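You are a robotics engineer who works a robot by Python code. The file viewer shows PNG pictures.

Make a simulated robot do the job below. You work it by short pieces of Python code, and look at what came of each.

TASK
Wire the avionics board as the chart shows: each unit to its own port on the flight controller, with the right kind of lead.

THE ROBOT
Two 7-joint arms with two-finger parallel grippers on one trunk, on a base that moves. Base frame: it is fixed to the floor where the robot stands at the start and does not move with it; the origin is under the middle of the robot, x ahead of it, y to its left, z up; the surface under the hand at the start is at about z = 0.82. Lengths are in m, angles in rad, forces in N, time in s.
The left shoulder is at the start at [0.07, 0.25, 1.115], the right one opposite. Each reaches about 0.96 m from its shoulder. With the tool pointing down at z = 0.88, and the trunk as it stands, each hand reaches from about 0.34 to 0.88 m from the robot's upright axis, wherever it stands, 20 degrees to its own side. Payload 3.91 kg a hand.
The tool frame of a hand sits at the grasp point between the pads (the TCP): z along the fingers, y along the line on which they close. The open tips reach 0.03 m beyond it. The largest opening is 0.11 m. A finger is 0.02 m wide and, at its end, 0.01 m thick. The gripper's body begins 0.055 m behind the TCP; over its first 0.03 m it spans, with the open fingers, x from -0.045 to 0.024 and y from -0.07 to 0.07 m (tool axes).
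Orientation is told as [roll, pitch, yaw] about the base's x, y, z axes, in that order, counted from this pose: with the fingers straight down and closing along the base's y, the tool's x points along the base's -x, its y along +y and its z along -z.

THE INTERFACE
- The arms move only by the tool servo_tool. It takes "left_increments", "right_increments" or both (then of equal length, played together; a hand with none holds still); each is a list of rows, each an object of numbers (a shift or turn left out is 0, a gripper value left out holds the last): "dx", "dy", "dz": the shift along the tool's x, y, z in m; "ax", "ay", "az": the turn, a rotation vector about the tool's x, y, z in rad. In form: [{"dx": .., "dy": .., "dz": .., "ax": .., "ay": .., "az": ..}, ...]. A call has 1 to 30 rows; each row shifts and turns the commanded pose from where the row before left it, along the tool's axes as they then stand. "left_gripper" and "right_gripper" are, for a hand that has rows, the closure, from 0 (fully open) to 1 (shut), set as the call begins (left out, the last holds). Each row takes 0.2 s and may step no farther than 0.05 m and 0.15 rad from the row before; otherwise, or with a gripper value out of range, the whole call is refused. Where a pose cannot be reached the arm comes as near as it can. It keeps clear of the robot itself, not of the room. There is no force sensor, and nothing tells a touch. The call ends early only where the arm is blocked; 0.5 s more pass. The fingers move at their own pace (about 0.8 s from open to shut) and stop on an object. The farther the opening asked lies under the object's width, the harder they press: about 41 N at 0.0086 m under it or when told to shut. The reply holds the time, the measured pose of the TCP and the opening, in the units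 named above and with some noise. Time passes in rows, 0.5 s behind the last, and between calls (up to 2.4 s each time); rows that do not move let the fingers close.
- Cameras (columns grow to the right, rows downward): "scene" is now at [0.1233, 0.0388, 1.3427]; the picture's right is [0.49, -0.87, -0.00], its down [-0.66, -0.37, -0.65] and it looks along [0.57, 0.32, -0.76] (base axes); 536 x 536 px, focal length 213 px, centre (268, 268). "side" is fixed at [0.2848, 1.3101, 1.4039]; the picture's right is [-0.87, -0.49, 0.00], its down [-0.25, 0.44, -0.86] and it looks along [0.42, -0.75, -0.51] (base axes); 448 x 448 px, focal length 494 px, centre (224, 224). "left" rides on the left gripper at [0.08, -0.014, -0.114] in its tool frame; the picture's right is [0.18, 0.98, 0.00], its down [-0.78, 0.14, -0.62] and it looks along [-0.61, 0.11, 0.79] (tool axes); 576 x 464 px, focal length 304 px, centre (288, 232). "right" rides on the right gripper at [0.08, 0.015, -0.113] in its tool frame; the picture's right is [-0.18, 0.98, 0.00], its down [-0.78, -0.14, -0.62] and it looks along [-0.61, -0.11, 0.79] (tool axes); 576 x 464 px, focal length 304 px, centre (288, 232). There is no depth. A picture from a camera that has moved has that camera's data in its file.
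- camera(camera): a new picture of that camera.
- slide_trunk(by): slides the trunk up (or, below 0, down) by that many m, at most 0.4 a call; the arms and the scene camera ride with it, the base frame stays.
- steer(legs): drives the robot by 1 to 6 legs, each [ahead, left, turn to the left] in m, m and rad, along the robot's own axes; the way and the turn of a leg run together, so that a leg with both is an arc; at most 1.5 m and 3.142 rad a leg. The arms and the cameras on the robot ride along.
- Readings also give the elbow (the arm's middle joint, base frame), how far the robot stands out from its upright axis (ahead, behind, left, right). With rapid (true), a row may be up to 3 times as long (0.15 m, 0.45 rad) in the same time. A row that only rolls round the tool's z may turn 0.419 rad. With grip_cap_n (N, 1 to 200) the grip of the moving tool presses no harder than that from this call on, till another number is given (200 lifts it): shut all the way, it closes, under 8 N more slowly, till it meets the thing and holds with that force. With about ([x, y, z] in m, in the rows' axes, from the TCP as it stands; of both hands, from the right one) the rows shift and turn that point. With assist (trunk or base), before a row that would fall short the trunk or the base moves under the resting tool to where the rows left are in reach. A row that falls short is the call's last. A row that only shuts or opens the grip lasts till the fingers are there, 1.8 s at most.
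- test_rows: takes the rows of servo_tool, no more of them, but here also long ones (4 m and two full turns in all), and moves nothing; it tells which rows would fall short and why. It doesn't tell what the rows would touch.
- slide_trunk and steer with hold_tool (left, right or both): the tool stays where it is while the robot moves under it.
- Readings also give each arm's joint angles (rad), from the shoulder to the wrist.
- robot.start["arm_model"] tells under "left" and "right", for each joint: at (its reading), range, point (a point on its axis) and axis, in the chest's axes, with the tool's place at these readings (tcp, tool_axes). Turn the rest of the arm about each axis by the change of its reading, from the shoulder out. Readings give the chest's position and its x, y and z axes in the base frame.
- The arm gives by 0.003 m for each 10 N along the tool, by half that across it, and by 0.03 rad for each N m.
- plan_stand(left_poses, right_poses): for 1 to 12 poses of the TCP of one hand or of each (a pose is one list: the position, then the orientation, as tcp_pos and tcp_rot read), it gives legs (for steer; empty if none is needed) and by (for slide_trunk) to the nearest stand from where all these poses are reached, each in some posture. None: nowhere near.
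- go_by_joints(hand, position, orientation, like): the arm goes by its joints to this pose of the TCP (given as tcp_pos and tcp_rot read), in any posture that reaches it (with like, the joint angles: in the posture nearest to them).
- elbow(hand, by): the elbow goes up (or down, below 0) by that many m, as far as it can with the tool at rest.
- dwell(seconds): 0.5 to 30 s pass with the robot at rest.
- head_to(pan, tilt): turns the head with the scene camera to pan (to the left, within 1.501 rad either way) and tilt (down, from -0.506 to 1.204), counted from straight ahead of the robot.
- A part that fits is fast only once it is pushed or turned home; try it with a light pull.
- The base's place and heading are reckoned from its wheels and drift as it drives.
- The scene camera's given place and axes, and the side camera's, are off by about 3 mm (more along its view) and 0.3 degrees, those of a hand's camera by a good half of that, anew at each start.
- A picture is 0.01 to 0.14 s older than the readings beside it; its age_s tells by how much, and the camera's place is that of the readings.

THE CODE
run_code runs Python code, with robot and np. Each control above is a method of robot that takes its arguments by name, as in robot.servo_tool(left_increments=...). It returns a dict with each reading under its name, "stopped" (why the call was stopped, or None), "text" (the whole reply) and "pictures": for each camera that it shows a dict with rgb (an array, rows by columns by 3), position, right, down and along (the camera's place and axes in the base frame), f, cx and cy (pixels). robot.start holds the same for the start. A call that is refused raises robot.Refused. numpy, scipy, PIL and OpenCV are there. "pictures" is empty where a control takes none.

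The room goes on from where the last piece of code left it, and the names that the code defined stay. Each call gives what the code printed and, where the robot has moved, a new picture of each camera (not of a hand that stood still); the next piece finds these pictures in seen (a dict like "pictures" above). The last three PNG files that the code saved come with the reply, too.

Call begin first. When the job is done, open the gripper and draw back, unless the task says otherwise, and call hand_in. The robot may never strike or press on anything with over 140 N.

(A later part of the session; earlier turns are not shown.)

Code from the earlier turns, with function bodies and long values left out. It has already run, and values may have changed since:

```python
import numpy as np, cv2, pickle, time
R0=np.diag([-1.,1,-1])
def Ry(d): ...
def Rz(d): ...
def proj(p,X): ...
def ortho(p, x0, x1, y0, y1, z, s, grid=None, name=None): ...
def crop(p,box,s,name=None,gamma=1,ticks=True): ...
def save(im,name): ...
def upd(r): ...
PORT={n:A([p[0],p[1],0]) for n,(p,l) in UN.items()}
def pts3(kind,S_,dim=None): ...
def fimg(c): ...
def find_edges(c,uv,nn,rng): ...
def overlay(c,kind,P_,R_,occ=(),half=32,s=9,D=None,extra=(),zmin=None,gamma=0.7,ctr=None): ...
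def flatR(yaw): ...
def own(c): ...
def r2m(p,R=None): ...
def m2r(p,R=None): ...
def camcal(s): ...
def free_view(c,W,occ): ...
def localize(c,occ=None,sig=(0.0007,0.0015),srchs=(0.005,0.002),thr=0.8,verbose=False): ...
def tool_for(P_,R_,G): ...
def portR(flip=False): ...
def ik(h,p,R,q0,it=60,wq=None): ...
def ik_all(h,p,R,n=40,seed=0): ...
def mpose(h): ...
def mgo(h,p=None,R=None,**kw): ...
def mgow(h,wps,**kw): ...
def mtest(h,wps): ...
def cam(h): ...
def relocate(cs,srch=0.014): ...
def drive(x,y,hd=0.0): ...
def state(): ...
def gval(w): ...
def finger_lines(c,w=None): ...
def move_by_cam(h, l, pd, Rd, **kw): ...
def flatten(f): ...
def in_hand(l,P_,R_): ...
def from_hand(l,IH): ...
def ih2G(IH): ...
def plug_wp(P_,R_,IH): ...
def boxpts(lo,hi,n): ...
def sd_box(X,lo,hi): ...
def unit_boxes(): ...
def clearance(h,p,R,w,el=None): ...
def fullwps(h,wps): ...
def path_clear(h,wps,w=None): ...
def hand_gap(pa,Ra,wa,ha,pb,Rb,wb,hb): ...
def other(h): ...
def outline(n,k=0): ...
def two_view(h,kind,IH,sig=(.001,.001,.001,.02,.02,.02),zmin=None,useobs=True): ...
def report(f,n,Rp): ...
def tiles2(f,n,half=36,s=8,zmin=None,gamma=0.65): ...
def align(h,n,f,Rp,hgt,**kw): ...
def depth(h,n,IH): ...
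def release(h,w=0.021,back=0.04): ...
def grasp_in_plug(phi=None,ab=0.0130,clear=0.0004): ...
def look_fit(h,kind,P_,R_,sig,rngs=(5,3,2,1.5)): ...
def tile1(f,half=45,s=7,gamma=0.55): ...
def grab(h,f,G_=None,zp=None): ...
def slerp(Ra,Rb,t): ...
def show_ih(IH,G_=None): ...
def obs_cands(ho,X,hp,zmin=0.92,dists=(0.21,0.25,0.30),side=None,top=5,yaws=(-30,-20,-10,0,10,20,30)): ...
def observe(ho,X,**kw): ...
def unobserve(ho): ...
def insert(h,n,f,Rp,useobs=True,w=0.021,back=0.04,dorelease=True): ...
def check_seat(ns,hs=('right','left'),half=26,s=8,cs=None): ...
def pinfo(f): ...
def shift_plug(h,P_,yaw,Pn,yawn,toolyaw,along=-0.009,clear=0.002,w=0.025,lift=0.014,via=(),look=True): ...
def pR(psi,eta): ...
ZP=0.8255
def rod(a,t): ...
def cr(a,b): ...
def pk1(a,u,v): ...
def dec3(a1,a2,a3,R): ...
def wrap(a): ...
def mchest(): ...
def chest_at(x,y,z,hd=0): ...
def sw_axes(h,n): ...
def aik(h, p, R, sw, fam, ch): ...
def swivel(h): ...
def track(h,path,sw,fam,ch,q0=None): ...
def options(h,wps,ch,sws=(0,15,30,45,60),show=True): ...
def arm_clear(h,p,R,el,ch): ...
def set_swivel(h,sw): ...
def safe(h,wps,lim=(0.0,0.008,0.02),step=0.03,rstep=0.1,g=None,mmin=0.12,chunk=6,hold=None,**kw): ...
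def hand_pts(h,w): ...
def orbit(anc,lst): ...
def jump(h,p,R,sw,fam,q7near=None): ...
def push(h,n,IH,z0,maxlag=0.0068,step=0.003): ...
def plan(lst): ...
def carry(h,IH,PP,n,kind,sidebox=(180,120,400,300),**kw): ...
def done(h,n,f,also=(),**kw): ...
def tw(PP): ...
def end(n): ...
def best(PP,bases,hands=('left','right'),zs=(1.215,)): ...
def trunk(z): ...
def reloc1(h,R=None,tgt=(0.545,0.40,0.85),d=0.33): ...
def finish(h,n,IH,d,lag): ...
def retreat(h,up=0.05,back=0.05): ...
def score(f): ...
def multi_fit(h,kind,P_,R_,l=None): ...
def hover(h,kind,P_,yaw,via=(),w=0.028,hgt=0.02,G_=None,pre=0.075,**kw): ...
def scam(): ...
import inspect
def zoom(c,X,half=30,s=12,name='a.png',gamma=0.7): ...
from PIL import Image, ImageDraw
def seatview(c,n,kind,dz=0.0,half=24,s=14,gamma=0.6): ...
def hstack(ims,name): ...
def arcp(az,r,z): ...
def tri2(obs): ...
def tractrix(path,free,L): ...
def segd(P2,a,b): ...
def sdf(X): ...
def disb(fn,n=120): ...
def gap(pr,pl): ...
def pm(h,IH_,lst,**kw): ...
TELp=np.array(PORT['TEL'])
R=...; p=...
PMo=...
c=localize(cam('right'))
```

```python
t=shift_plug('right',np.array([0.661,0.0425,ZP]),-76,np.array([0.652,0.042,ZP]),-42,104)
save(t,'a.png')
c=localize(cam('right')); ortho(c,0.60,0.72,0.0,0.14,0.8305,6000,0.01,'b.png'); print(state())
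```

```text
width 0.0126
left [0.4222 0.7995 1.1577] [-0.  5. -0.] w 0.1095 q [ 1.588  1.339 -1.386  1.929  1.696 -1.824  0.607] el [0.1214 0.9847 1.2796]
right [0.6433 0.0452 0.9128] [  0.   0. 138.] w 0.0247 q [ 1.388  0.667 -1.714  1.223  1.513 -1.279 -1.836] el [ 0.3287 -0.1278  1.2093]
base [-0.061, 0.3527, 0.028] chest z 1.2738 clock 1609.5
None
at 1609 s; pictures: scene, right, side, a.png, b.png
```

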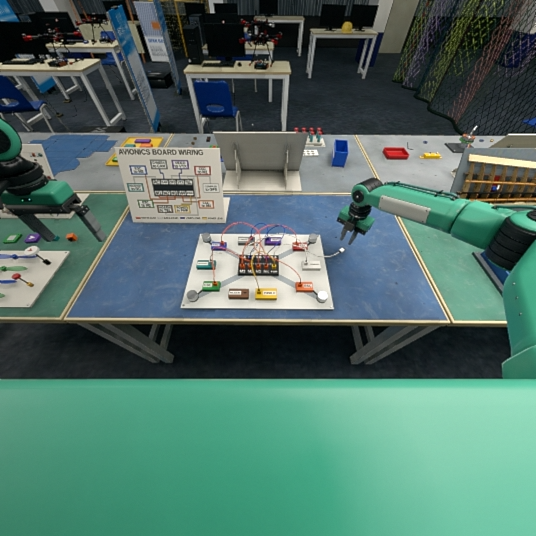

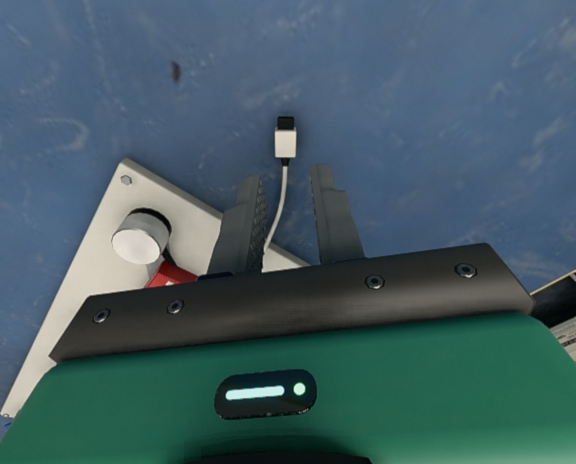

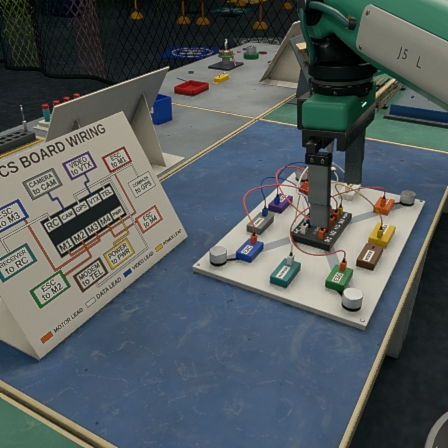

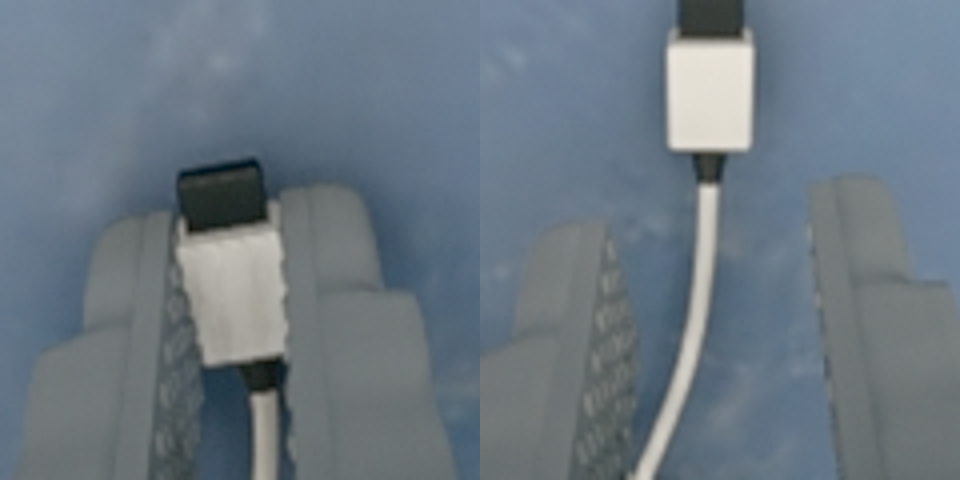

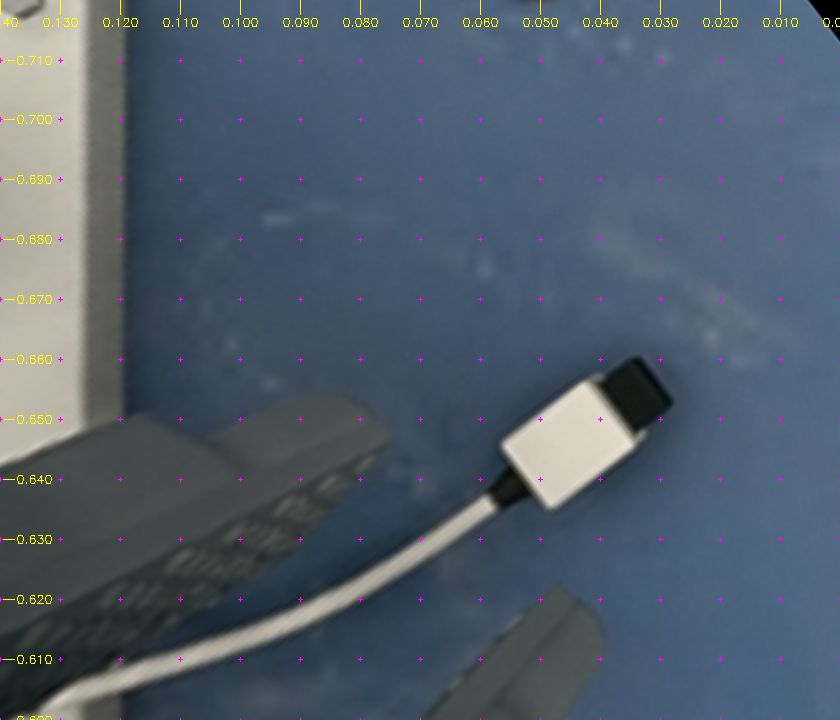

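```python
PMo=plan([([0.651,0.0385,ZP],-52,0),([0.647,0.055,0.90],-55,12),([0.625,0.16,1.02],-105,55),([0.56,0.27,1.07],-160,85),([0.48,0.37,1.03],-180,90),([0.44,0.42,0.96],-180,90),([0.432,0.43,0.90],-180,90)])+end('MODEM')
print(clearance('right',*tw(PMo)[0],0.028))
f=hover('right','data',np.array([0.651,0.0385,ZP]),-52,via=[([0.64,0.05,0.98],Rz(130)@Ry(20)@R0),([0.63,0.06,0.97],Rz(128)@Ry(50)@R0)])
save(tile1(f,60,7),'a.png'); print(state(), swivel('right'))
```

```text
{'finger': (0.0003, 'table'), 'body': (0.0118, 'board'), 'arm': (0.0315, 'COMPASS')}
 loc (0, 0) score 101 P [0.6518 0.0391 0.8257] yaw -53.3 pitch -0.2 roll 0.3 [0.27] [104]
left [0.4222 0.7999 1.1576] [-0.  5. -0.] w 0.1095 q [ 1.595  1.337 -1.382  1.927  1.702 -1.833  0.609] el [0.1201 0.9873 1.2798]
right [0.6313 0.0639 0.8652] [  1.  55. 128.] w 0.0278 q [ 1.368  0.48  -2.066  1.443  0.578 -1.511 -0.869] el [ 0.3648 -0.0661  1.1874]
base [-0.061, 0.3527, 0.028] chest z 1.2689 clock 1615.3
None 20.698261337244848
at 1615 s; pictures: scene, right, side, a.png
```

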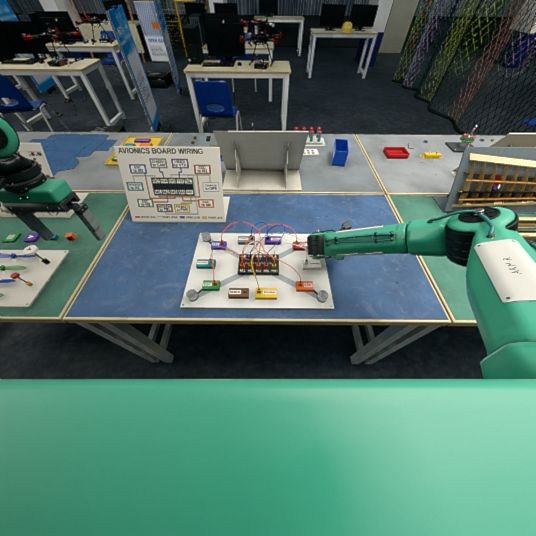

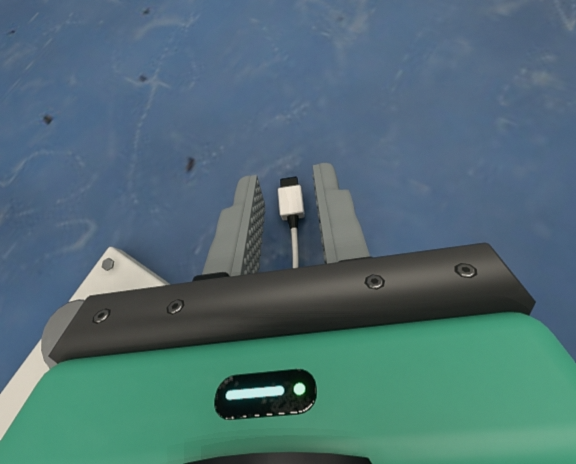

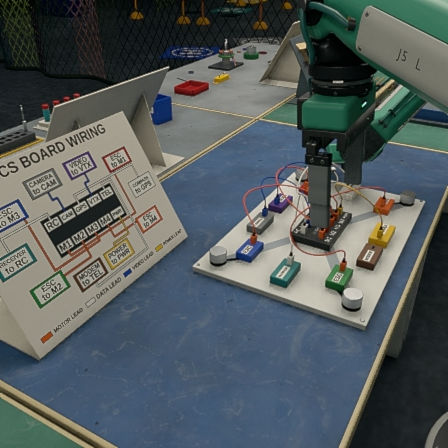

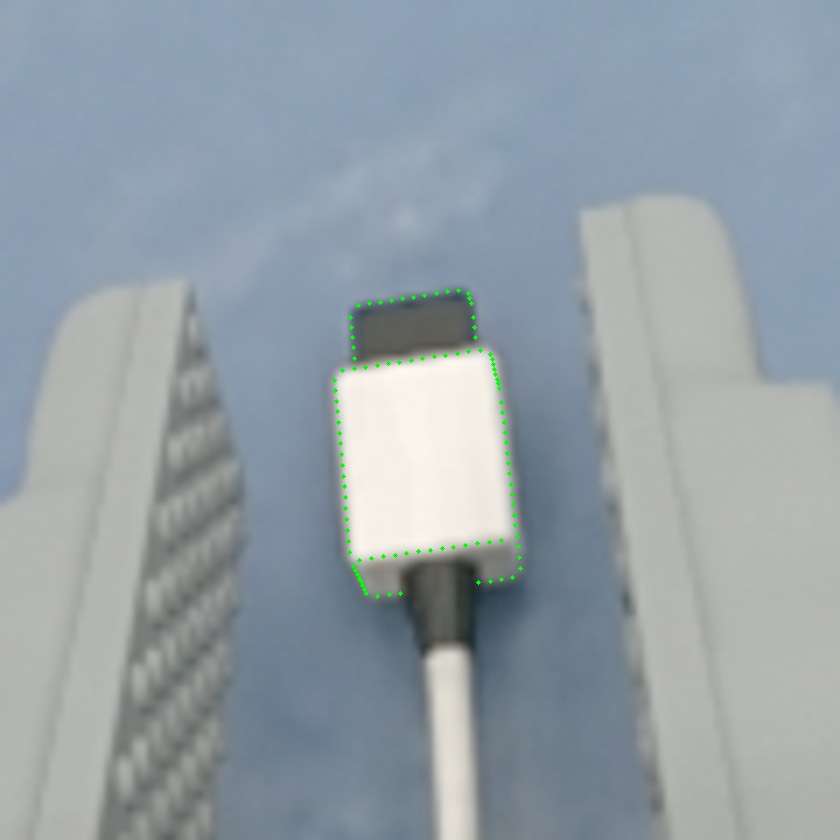

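```python
f,IH=grab('right',f)
safe('left',[([0.50,0.76,1.12],Rz(-50)@Ry(-10)@R0),([0.55,0.68,1.06],Rz(-90)@Ry(-45)@R0)])
safe('right',[plug_wp(p,R,IH) for p,R in PMo[1:4]],step=0.015)
cl=cam('left'); crop(cl,(170,40,430,270),4,'b.png'); print(state())
```

```text
loc (0, 0, array([0., 0., 0.])) P [0.6515 0.0396 0.8255] yaw -53.5 pitch -0.3 roll 0.2 [0.25] [104]
 at grasp off mm [-0.76  0.76 -0.22]
 width 0.013
 loc (0, 0, array([0., 0., 0.])) P [0.6509 0.0399 0.8255] yaw -53.0 pitch -1.0 roll -0.0 [0.33] [74]
  plug off nominal grip (u,w,a) mm [-0.04  0.18  0.2 ] turn deg [ 0.41 -1.05 -0.07]
left [0.5496 0.68   1.0578] [ -0. -45. -90.] w 0.1095 q [ 1.213  1.093 -1.271  1.543  2.154 -1.255 -1.276] el [0.2006 0.9468 1.2075]
right [0.5439 0.2652 1.1038] [ -0. -29.  20.] w 0.013 q [ 1.71   0.632 -1.74   1.967  1.189 -1.187  1.096] el [ 0.343  -0.1168  1.3167]
base [-0.061, 0.3527, 0.028] chest z 1.2722 clock 1634.4
None
at 1634 s; pictures: scene, right, left, side, a.png, b.png
```

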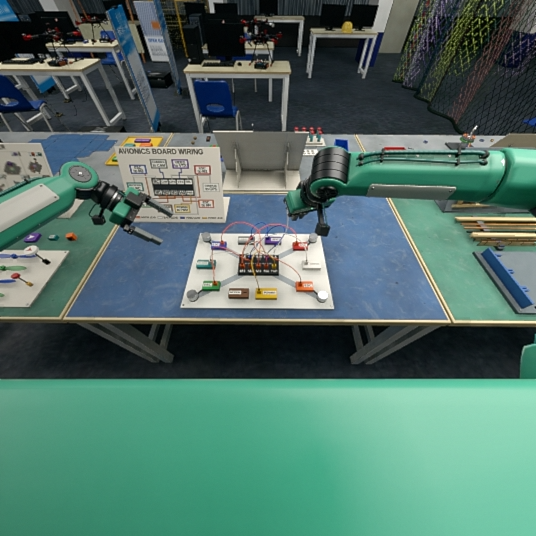

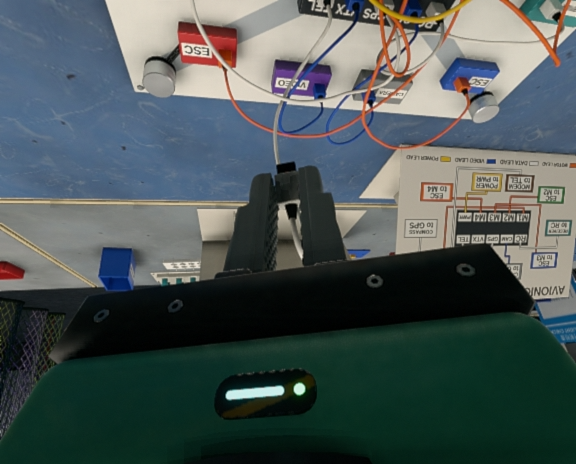

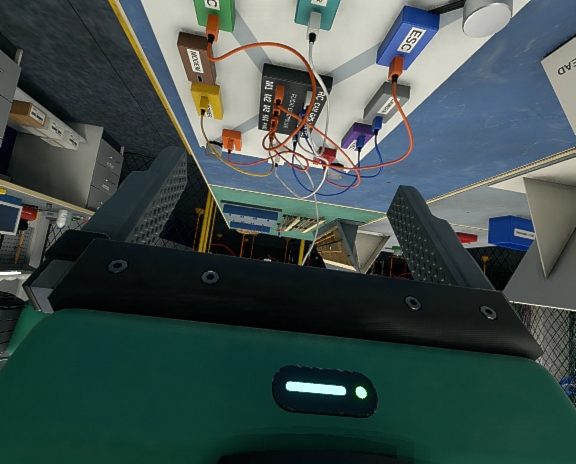

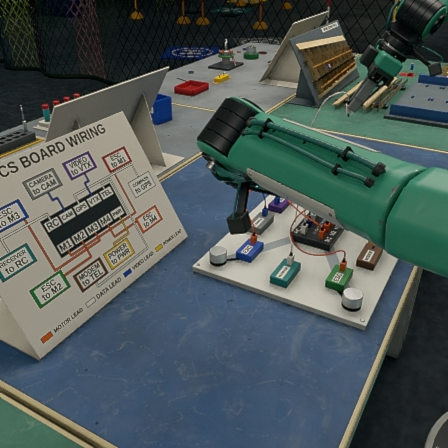

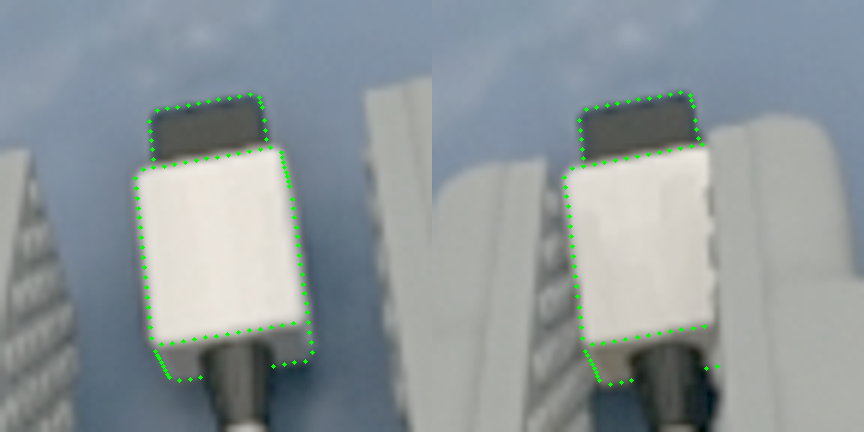

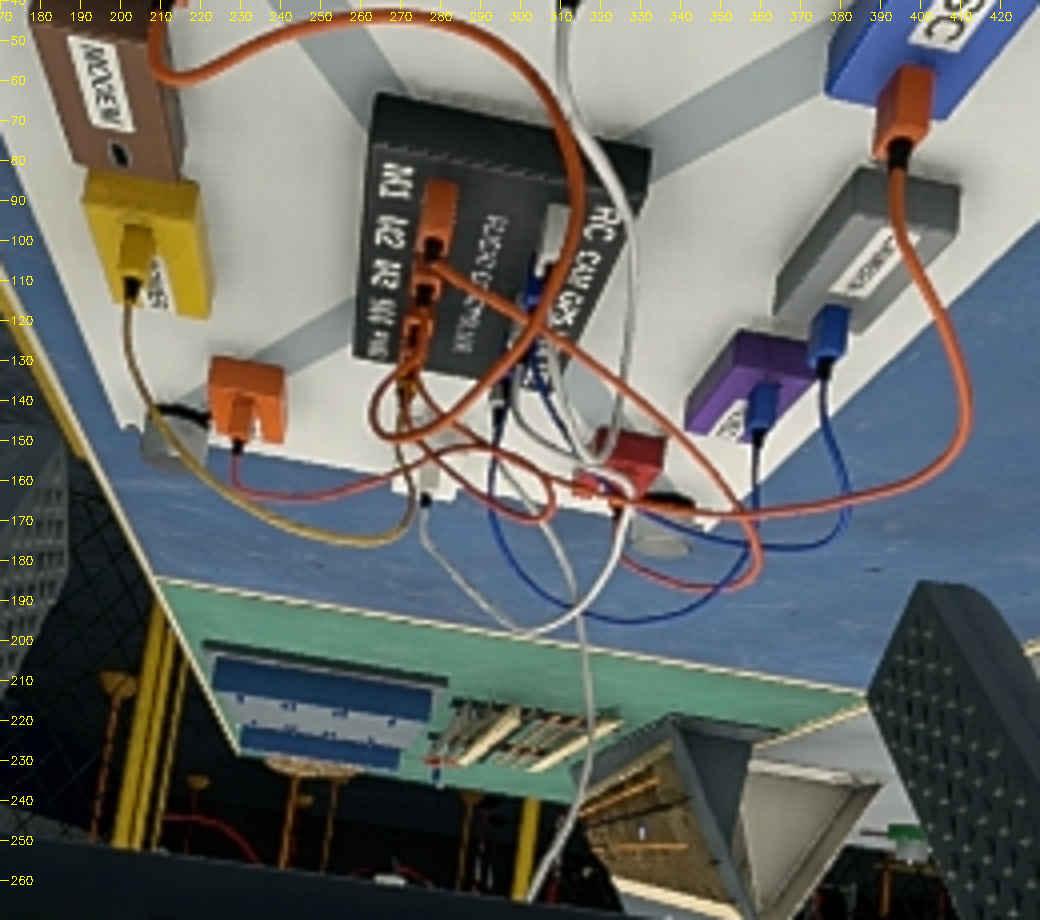

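```python
safe('right',[plug_wp(p,R,IH) for p,R in PMo[4:5]],step=0.012)
cl=cam('left'); crop(cl,(150,60,410,280),4,'a.png')
safe('right',[plug_wp(p,R,IH) for p,R in plan([([0.455,0.405,0.975],-180,90)])],step=0.012)
cl=cam('left'); crop(cl,(150,60,410,280),4,'b.png'); print(state())
```

```text
left [0.5495 0.6803 1.0576] [ -0. -45. -90.] w 0.1095 q [ 1.213  1.093 -1.267  1.545  2.152 -1.257 -1.272] el [0.1999 0.9504 1.206 ]
right [0.436  0.4075 1.0037] [ -0. -34.  -0.] w 0.013 q [ 1.552  0.162 -1.85   2.     0.866 -1.525  1.951] el [0.4074 0.0579 1.2564]
base [-0.061, 0.3527, 0.028] chest z 1.2707 clock 1639.4
None
at 1640 s; pictures: scene, right, side, a.png, b.png
```

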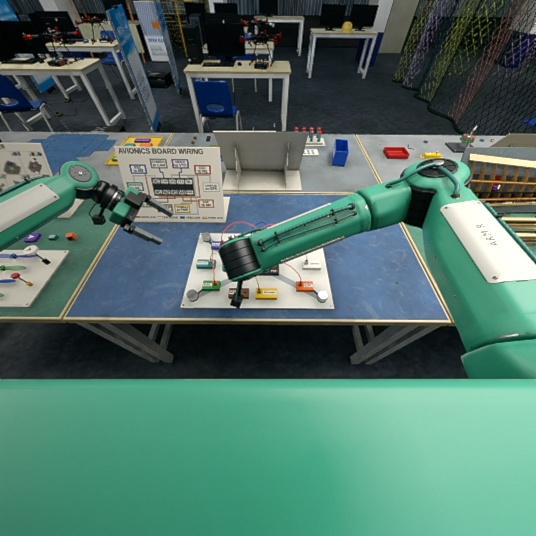

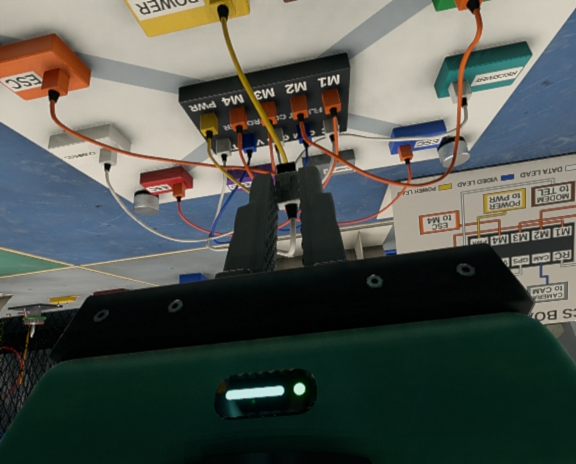

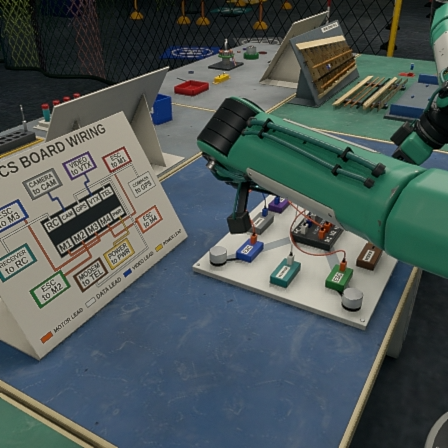

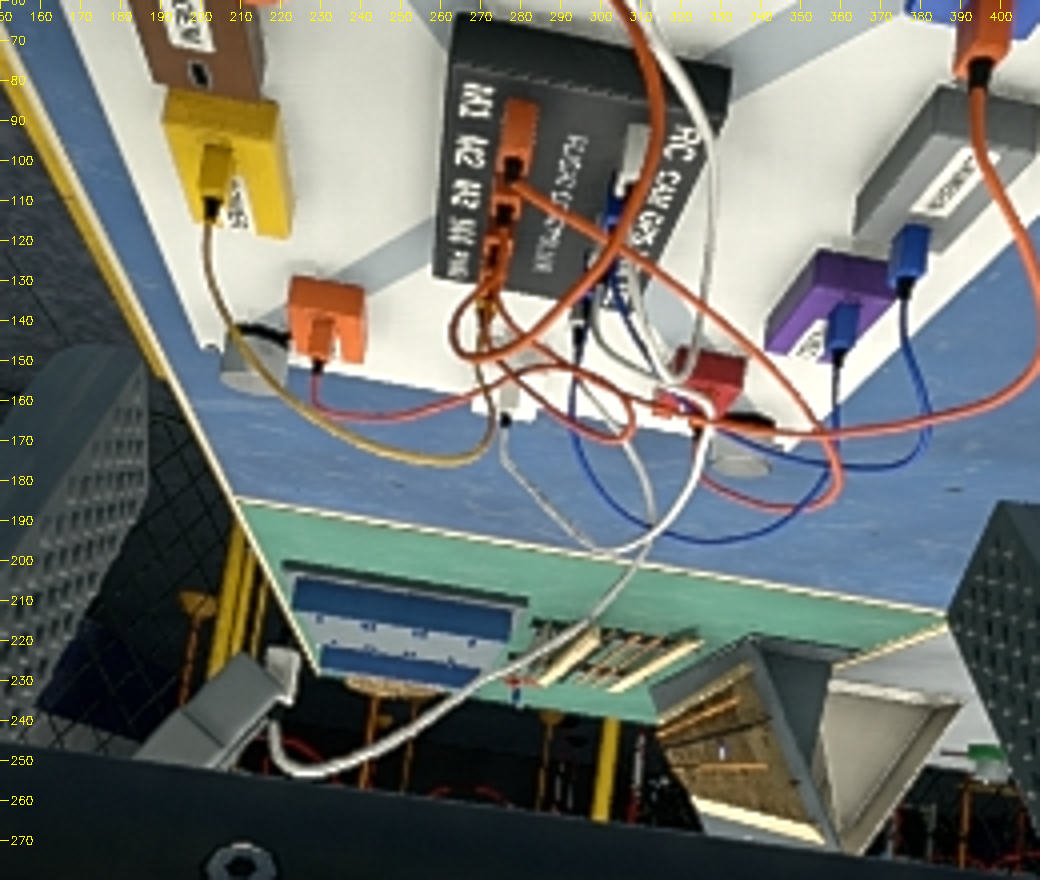

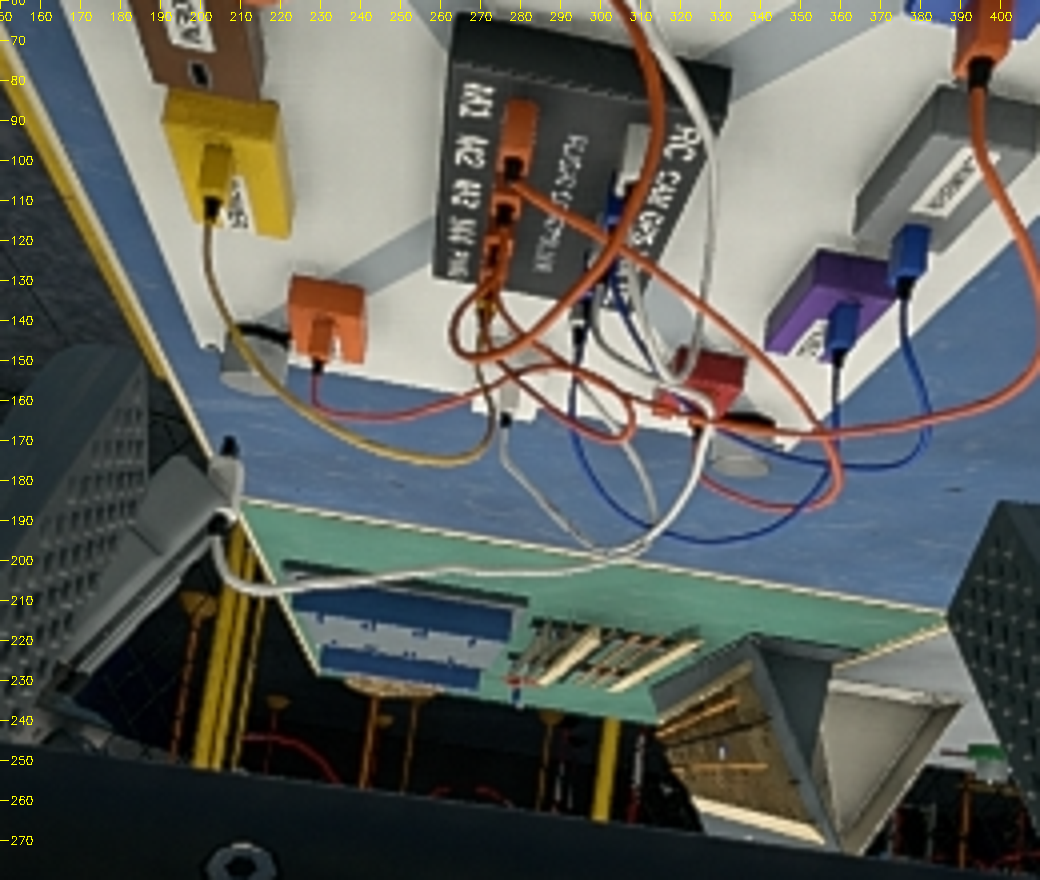

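```python
pm('right',IH,[([0.44,0.425,0.93],-180,90)],step=0.01)
cl=cam('left'); crop(cl,(150,40,410,260),4,'a.png')
pm('right',IH,[([0.432,0.43,0.893],-180,90)],step=0.008)
cl=cam('left'); crop(cl,(150,40,410,260),4,'b.png'); print(state())
```

```text
left [0.5496 0.6803 1.0578] [ -0. -45. -90.] w 0.1095 q [ 1.215  1.093 -1.265  1.545  2.152 -1.258 -1.271] el [0.2015 0.9499 1.2057]
right [0.4136 0.4307 0.9239] [ -0. -34.  -0.] w 0.013 q [ 1.424  0.065 -1.958  1.911  0.735 -1.499  2.039] el [0.4038 0.0957 1.2023]
base [-0.061, 0.3527, 0.028] chest z 1.2691 clock 1642.8
None
at 1643 s; pictures: scene, right, side, a.png, b.png
```

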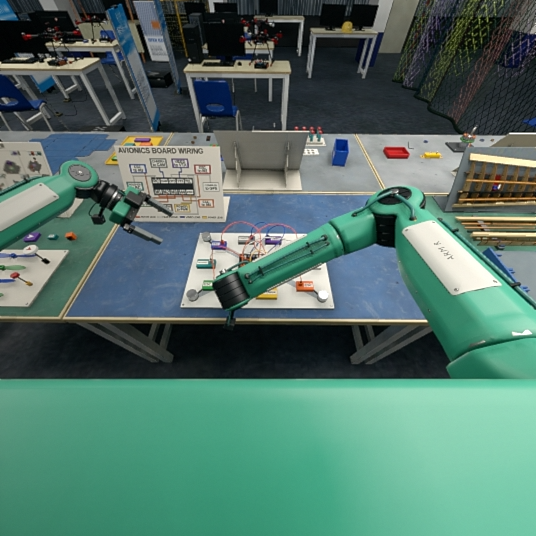

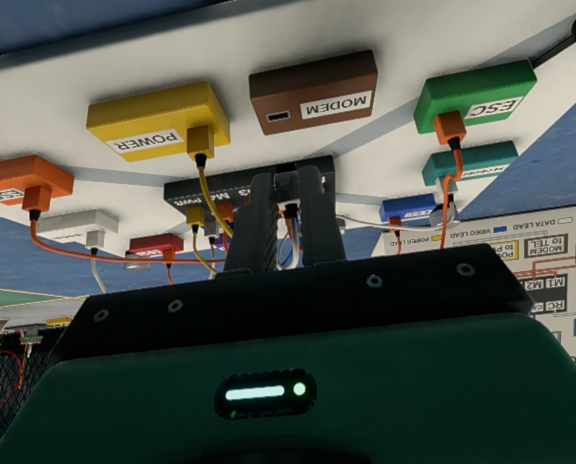

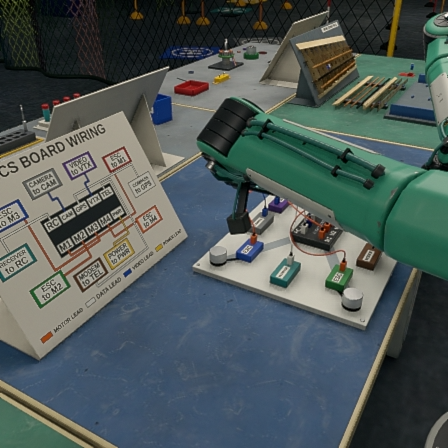

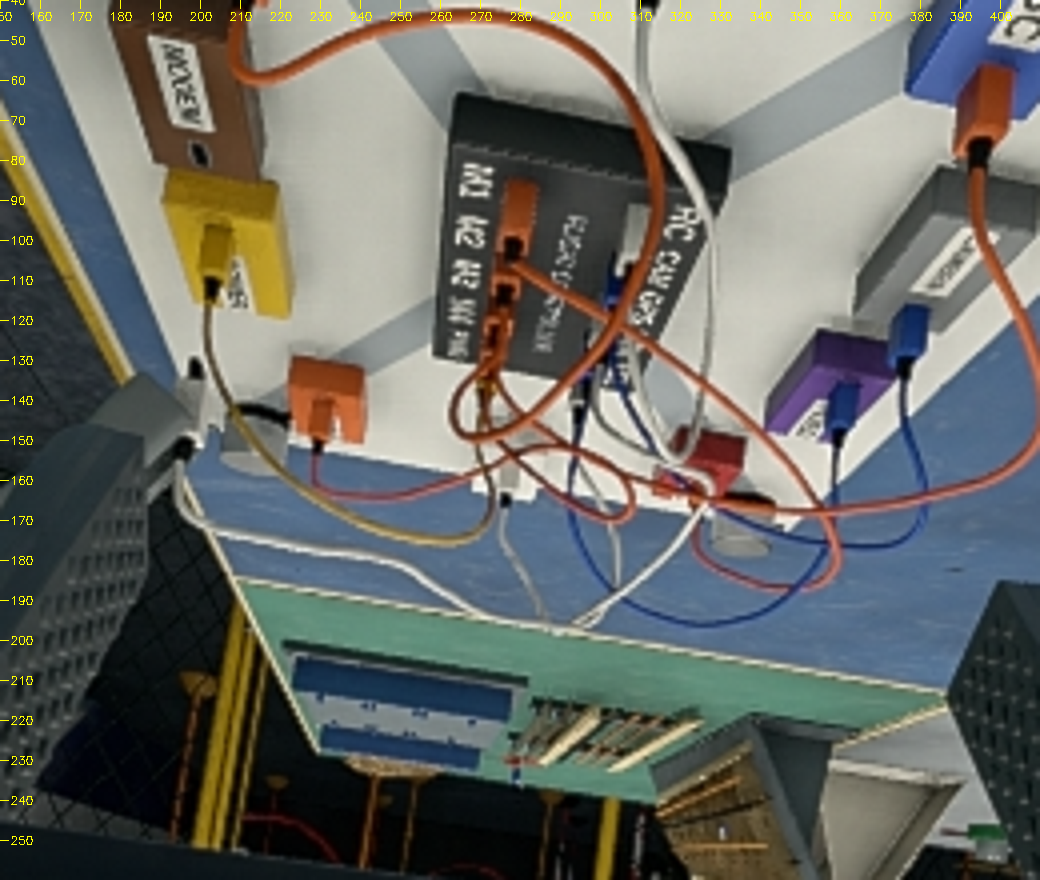

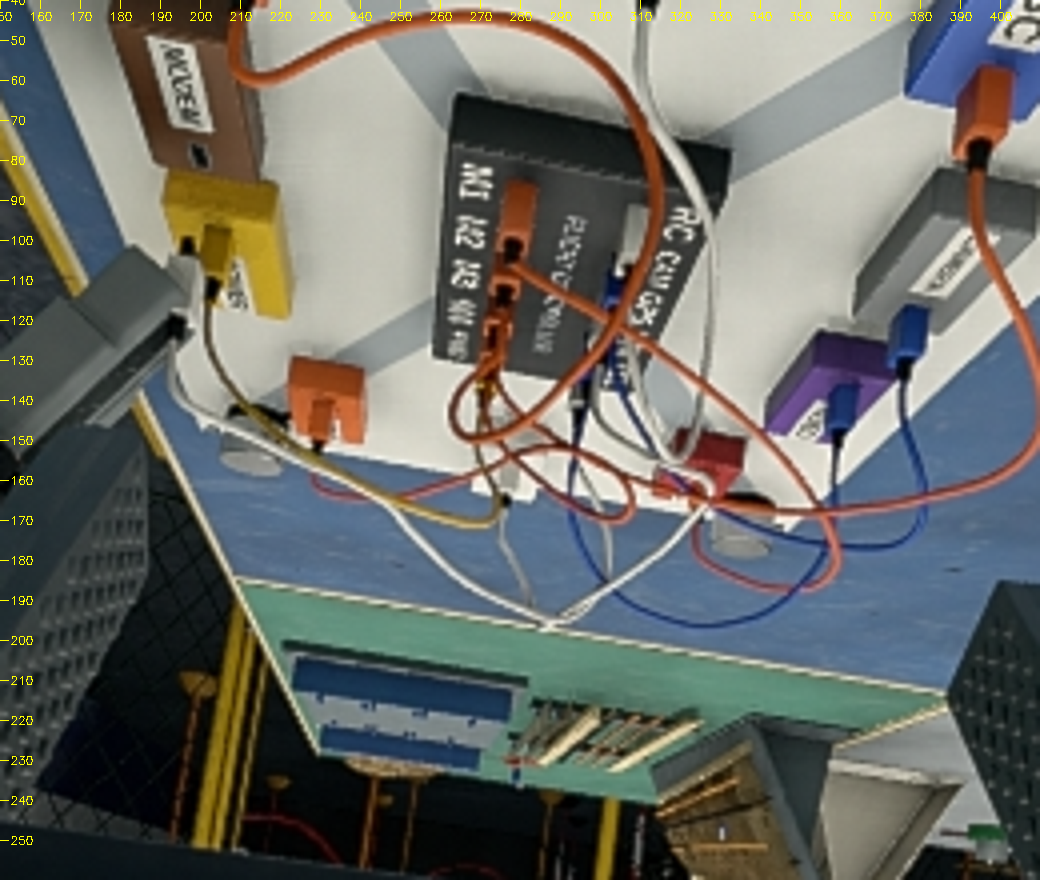

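```python
f=carry('right',IH,end('MODEM')[:1],'MODEM','data')
cl=cam('left'); crop(cl,(150,40,410,260),4,'a.png')
```

```text
left [0.5495 0.6801 1.0577] [ -0. -45. -90.] w 0.1095 q [ 1.215  1.093 -1.265  1.545  2.152 -1.258 -1.271] el [0.2015 0.9499 1.2057]
right [0.4142 0.4311 0.9009] [ -0. -34.  -1.] w 0.013 q [ 1.384  0.058 -1.983  1.876  0.696 -1.485  2.047] el [0.4005 0.0951 1.1865]
base [-0.061, 0.3527, 0.028] chest z 1.2692 clock 1644.0
 loc [(9, 0.09, array([-0.68, -0.59,  0.32, -0.53, -0.22, -0.97]))] rms [0.54] n [49]
 front-port mm [ 1.9  -0.01 17.05] tip [ 2.09 -0.11  9.56] tilt deg [-0.81 -1.48 -0.44]
  plug off nominal grip (u,w,a) mm [-0.17 -0.32  0.16] turn deg [ 0.5  -2.6  -0.08]
at 1644 s; pictures: scene, right, side, b.png, a.png
```

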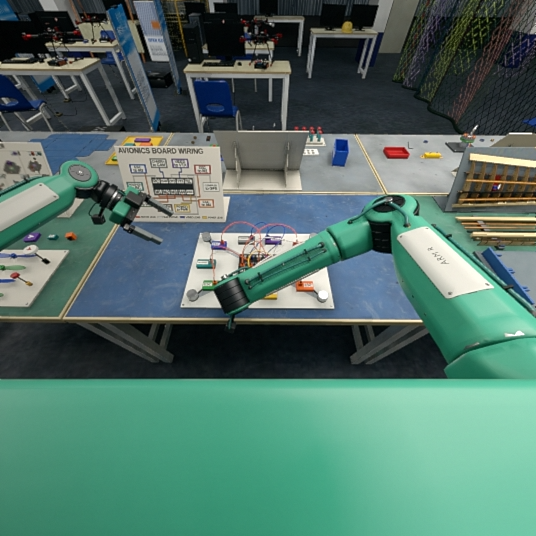

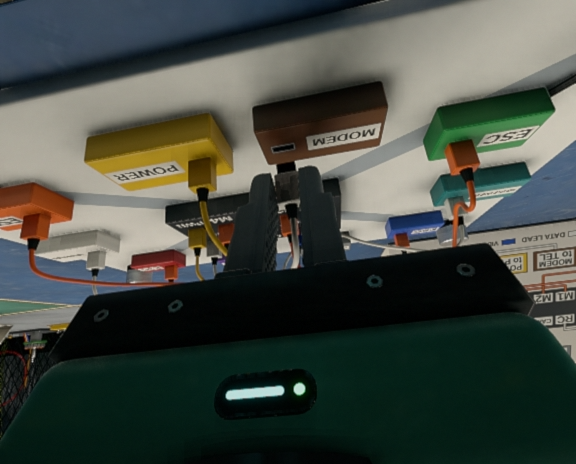

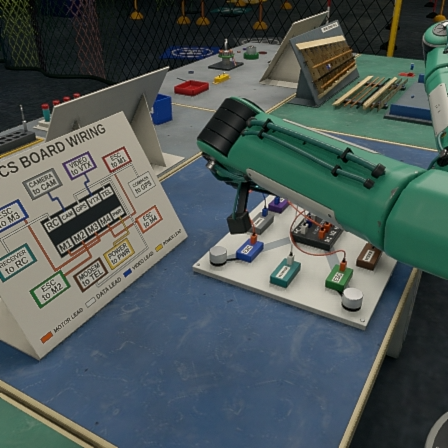

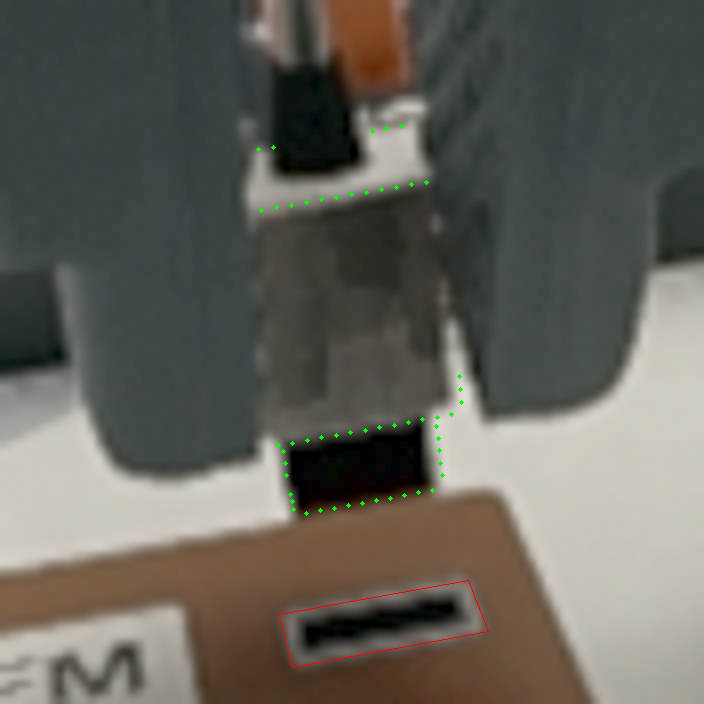

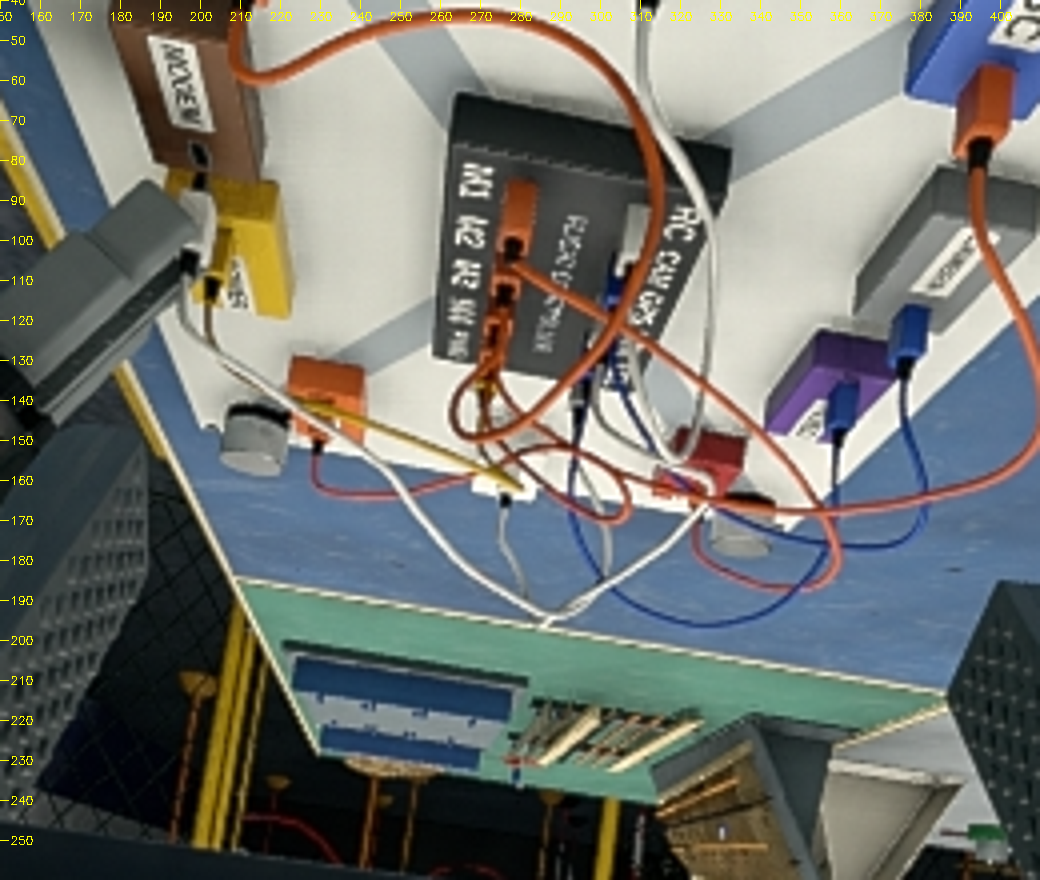

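```python
ok,f2=done('right','MODEM',f,also=['POWER'],w=0.020)
print(ok); print(state())
cl=cam('left'); crop(cl,(150,40,410,260),4,'c.png')
```

```text
loc [(8, 0.13, array([ 0.36,  0.3 , -0.04, -0.18, -0.59,  0.03]))] rms [0.4] n [71]
 front-port mm [-0.01 -0.55  9.99] tip [-0.04 -0.56  2.49] tilt deg [-0.12  0.21  0.05]
  plug off nominal grip (u,w,a) mm [-0.17  0.08  0.18] turn deg [ 0.42 -2.65 -0.06]
    (7.0, [-0.36, -0.28, 7.11], 8)
    (4.0, [-0.4, -0.12, 5.61], 8)
    (1.0, [-0.48, 0.19, 2.58], 7)
    (-2.0, [-0.5, 0.27, 0.31], 7)
    (-3.5, [-0.53, 0.25, 0.28], 7)
    (-5.0, [-0.58, 0.26, 0.14], 7)
    (-6.5, [-0.57, 0.28, 0.09], 7)
    (-7.5, [-0.58, 0.25, 0.07], 7)
 loc [(7, 0.11, array([-0.34,  0.19,  0.58,  0.5 , -0.46,  0.48]))] rms [0.5] n [39]
 front-port mm [-0.58  0.25  0.12] tip [-0.49  0.24 -7.38] tilt deg [-0.07 -0.67 -0.03]
  plug off nominal grip (u,w,a) mm [-0.17  0.08  0.12] turn deg [ 0.39 -2.66 -0.05]
 unloaded [-0.5   0.22  0.07]
True
[(11, 0.11)]
MODEM [-0.01  0.04 -0.69] [0.47] [52]
POWER [ 0.06  0.03 -0.6 ] [0.36] [53]
True
left [0.5501 0.68   1.058 ] [ -0. -45. -90.] w 0.1095 q [ 1.216  1.093 -1.265  1.546  2.152 -1.26  -1.269] el [0.2018 0.9487 1.2056]
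right [0.3913 0.4311 0.9158] [  0. -32.  -1.] w 0.0197 q [ 1.4    0.063 -1.955  1.946  0.737 -1.52   2.066] el [0.4034 0.0944 1.1928]
base [-0.061, 0.3527, 0.028] chest z 1.2696 clock 1659.4
None
at 1659 s; pictures: scene, right, side, a.png, b.png, c.png
```

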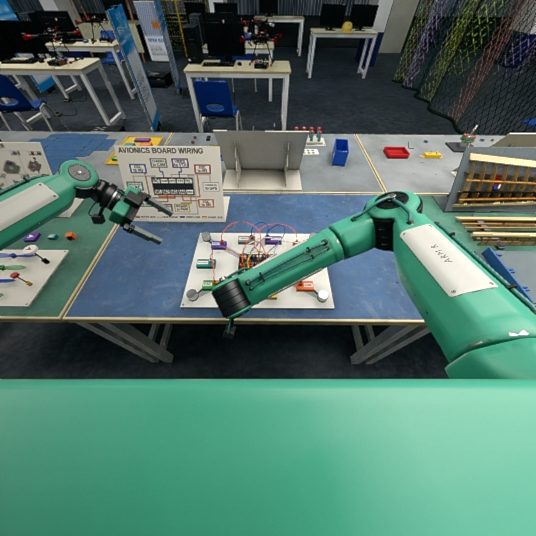

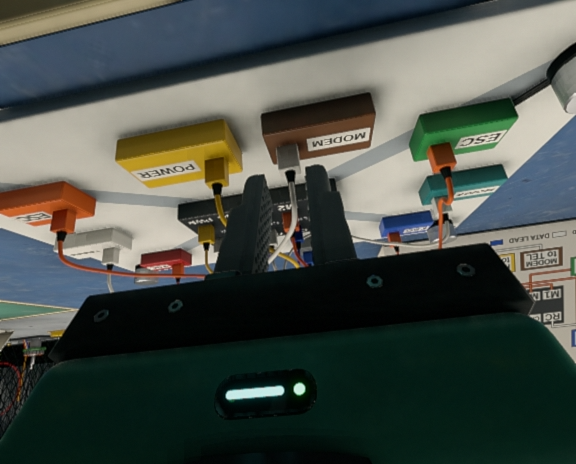

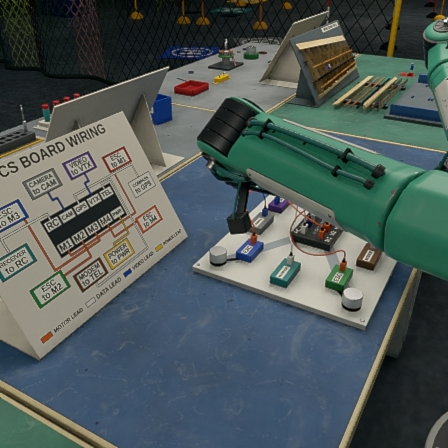

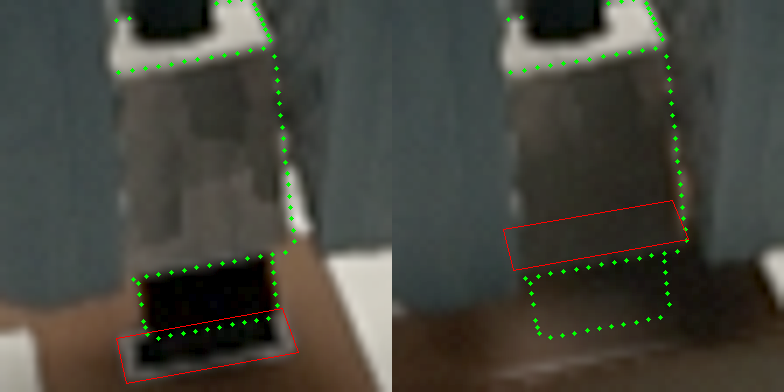

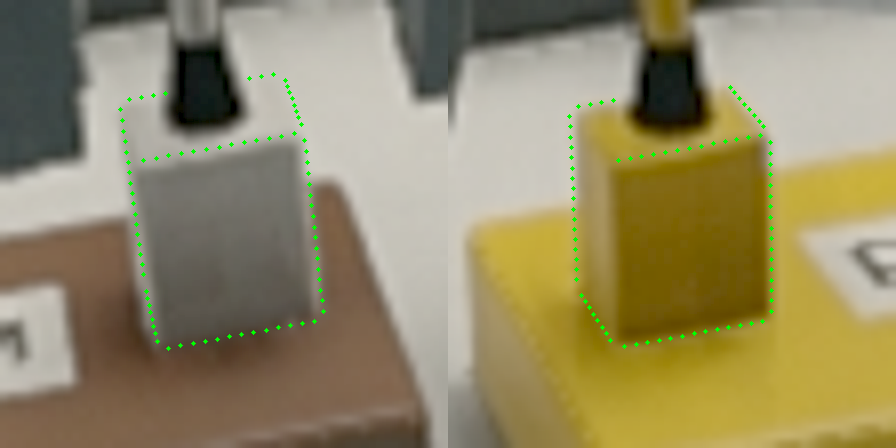

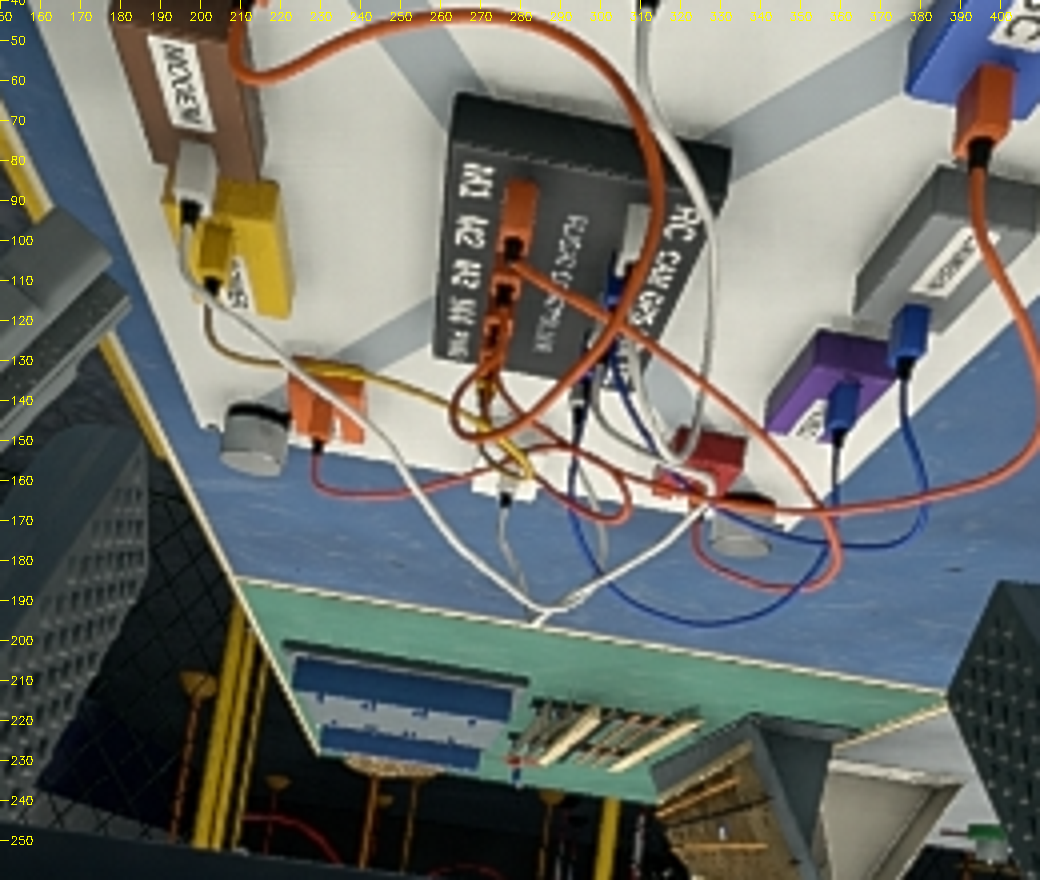

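```python
p,R=mpose('right')
safe('right',[(p+[-0.02,0,0.035],R)])
mgo('right',g=0)
safe('left',[([0.50,0.76,1.12],Rz(-50)@Ry(-10)@R0),([0.44,0.78,1.16],Ry(5)@R0)])
r=robot.dwell(seconds=15); 
try: upd(r)
except Exception as e: print('upd',e)
KIND={'blue':'motor','red':'motor','green':'motor','orange':'motor','M1':'motor','M2':'motor','M3':'motor','M4':'motor','CAMERA':'video','CAM':'video','VIDEO':'video','VTX':'video','RECEIVER':'data','RC':'data','COMPASS':'data','GPS':'data','MODEM':'data','TEL':'data','POWER':'power','PWR':'power'}
def sheet(c,ns,name,half=18,s=9):
    ims=[]
    for n in ns:
        u=np.ravel(proj(c,np.array(PORT[n])+[0,0,0.008]))[:2]
        if half<u[0]<576-half and half<u[1]<464-half:
            im=seatview(c,n,KIND[n],0.0,half=half,s=s); ImageDraw.Draw(im).text((4,4),n,fill=(255,0,255)); ims.append(im)
    W_=2*half*s; cols=min(5,len(ims)); rows=(len(ims)+cols-1)//cols
    o=Image.new('RGB',(cols*W_,rows*W_))
    for i,im in enumerate(ims): o.paste(im,((i%cols)*W_,(i//cols)*W_))
    o.save(name)
safe('right',[([0.40,0.37,0.97],Ry(-33)@R0)])
c=localize(cam('right')); print(c['loc'])
sheet(c,['MODEM','POWER','orange','green','COMPASS','M1','M2','M3','M4','PWR'],'a.png',half=16,s=9)
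check_seat(['MODEM','POWER','orange','green','M1','M2','M3','M4','PWR'],hs=('right',))
```

```text
(14, 0.07, array([ 0.08, -0.62, -0.37,  0.02, -0.12, -0.5 ]), ['COMPASS', 'FC', 'MODEM', 'POWER', 'RECEIVER', 'green', 'orange'])
[(14, 0.07)]
MODEM [-0.11  0.22 -0.54] [0.28] [54]
POWER [ 0.01 -0.19 -0.57] [0.27] [63]
orange [ 0.16  0.15 -0.96] [0.44] [66]
green [ 0.07 -0.03 -0.67] [0.71] [73]
M1 [-0.07  0.28  0.83] [0.5] [54]
M2 [ 0.   -0.03  1.12] [0.57] [38]
M3 [-0.01  0.1   0.56] [0.59] [58]
M4 [0.04 0.23 0.98] [0.51] [56]
PWR [-0.01  0.04  0.03] [0.42] [51]
at 1683 s; pictures: scene, right, left, side, a.png
```

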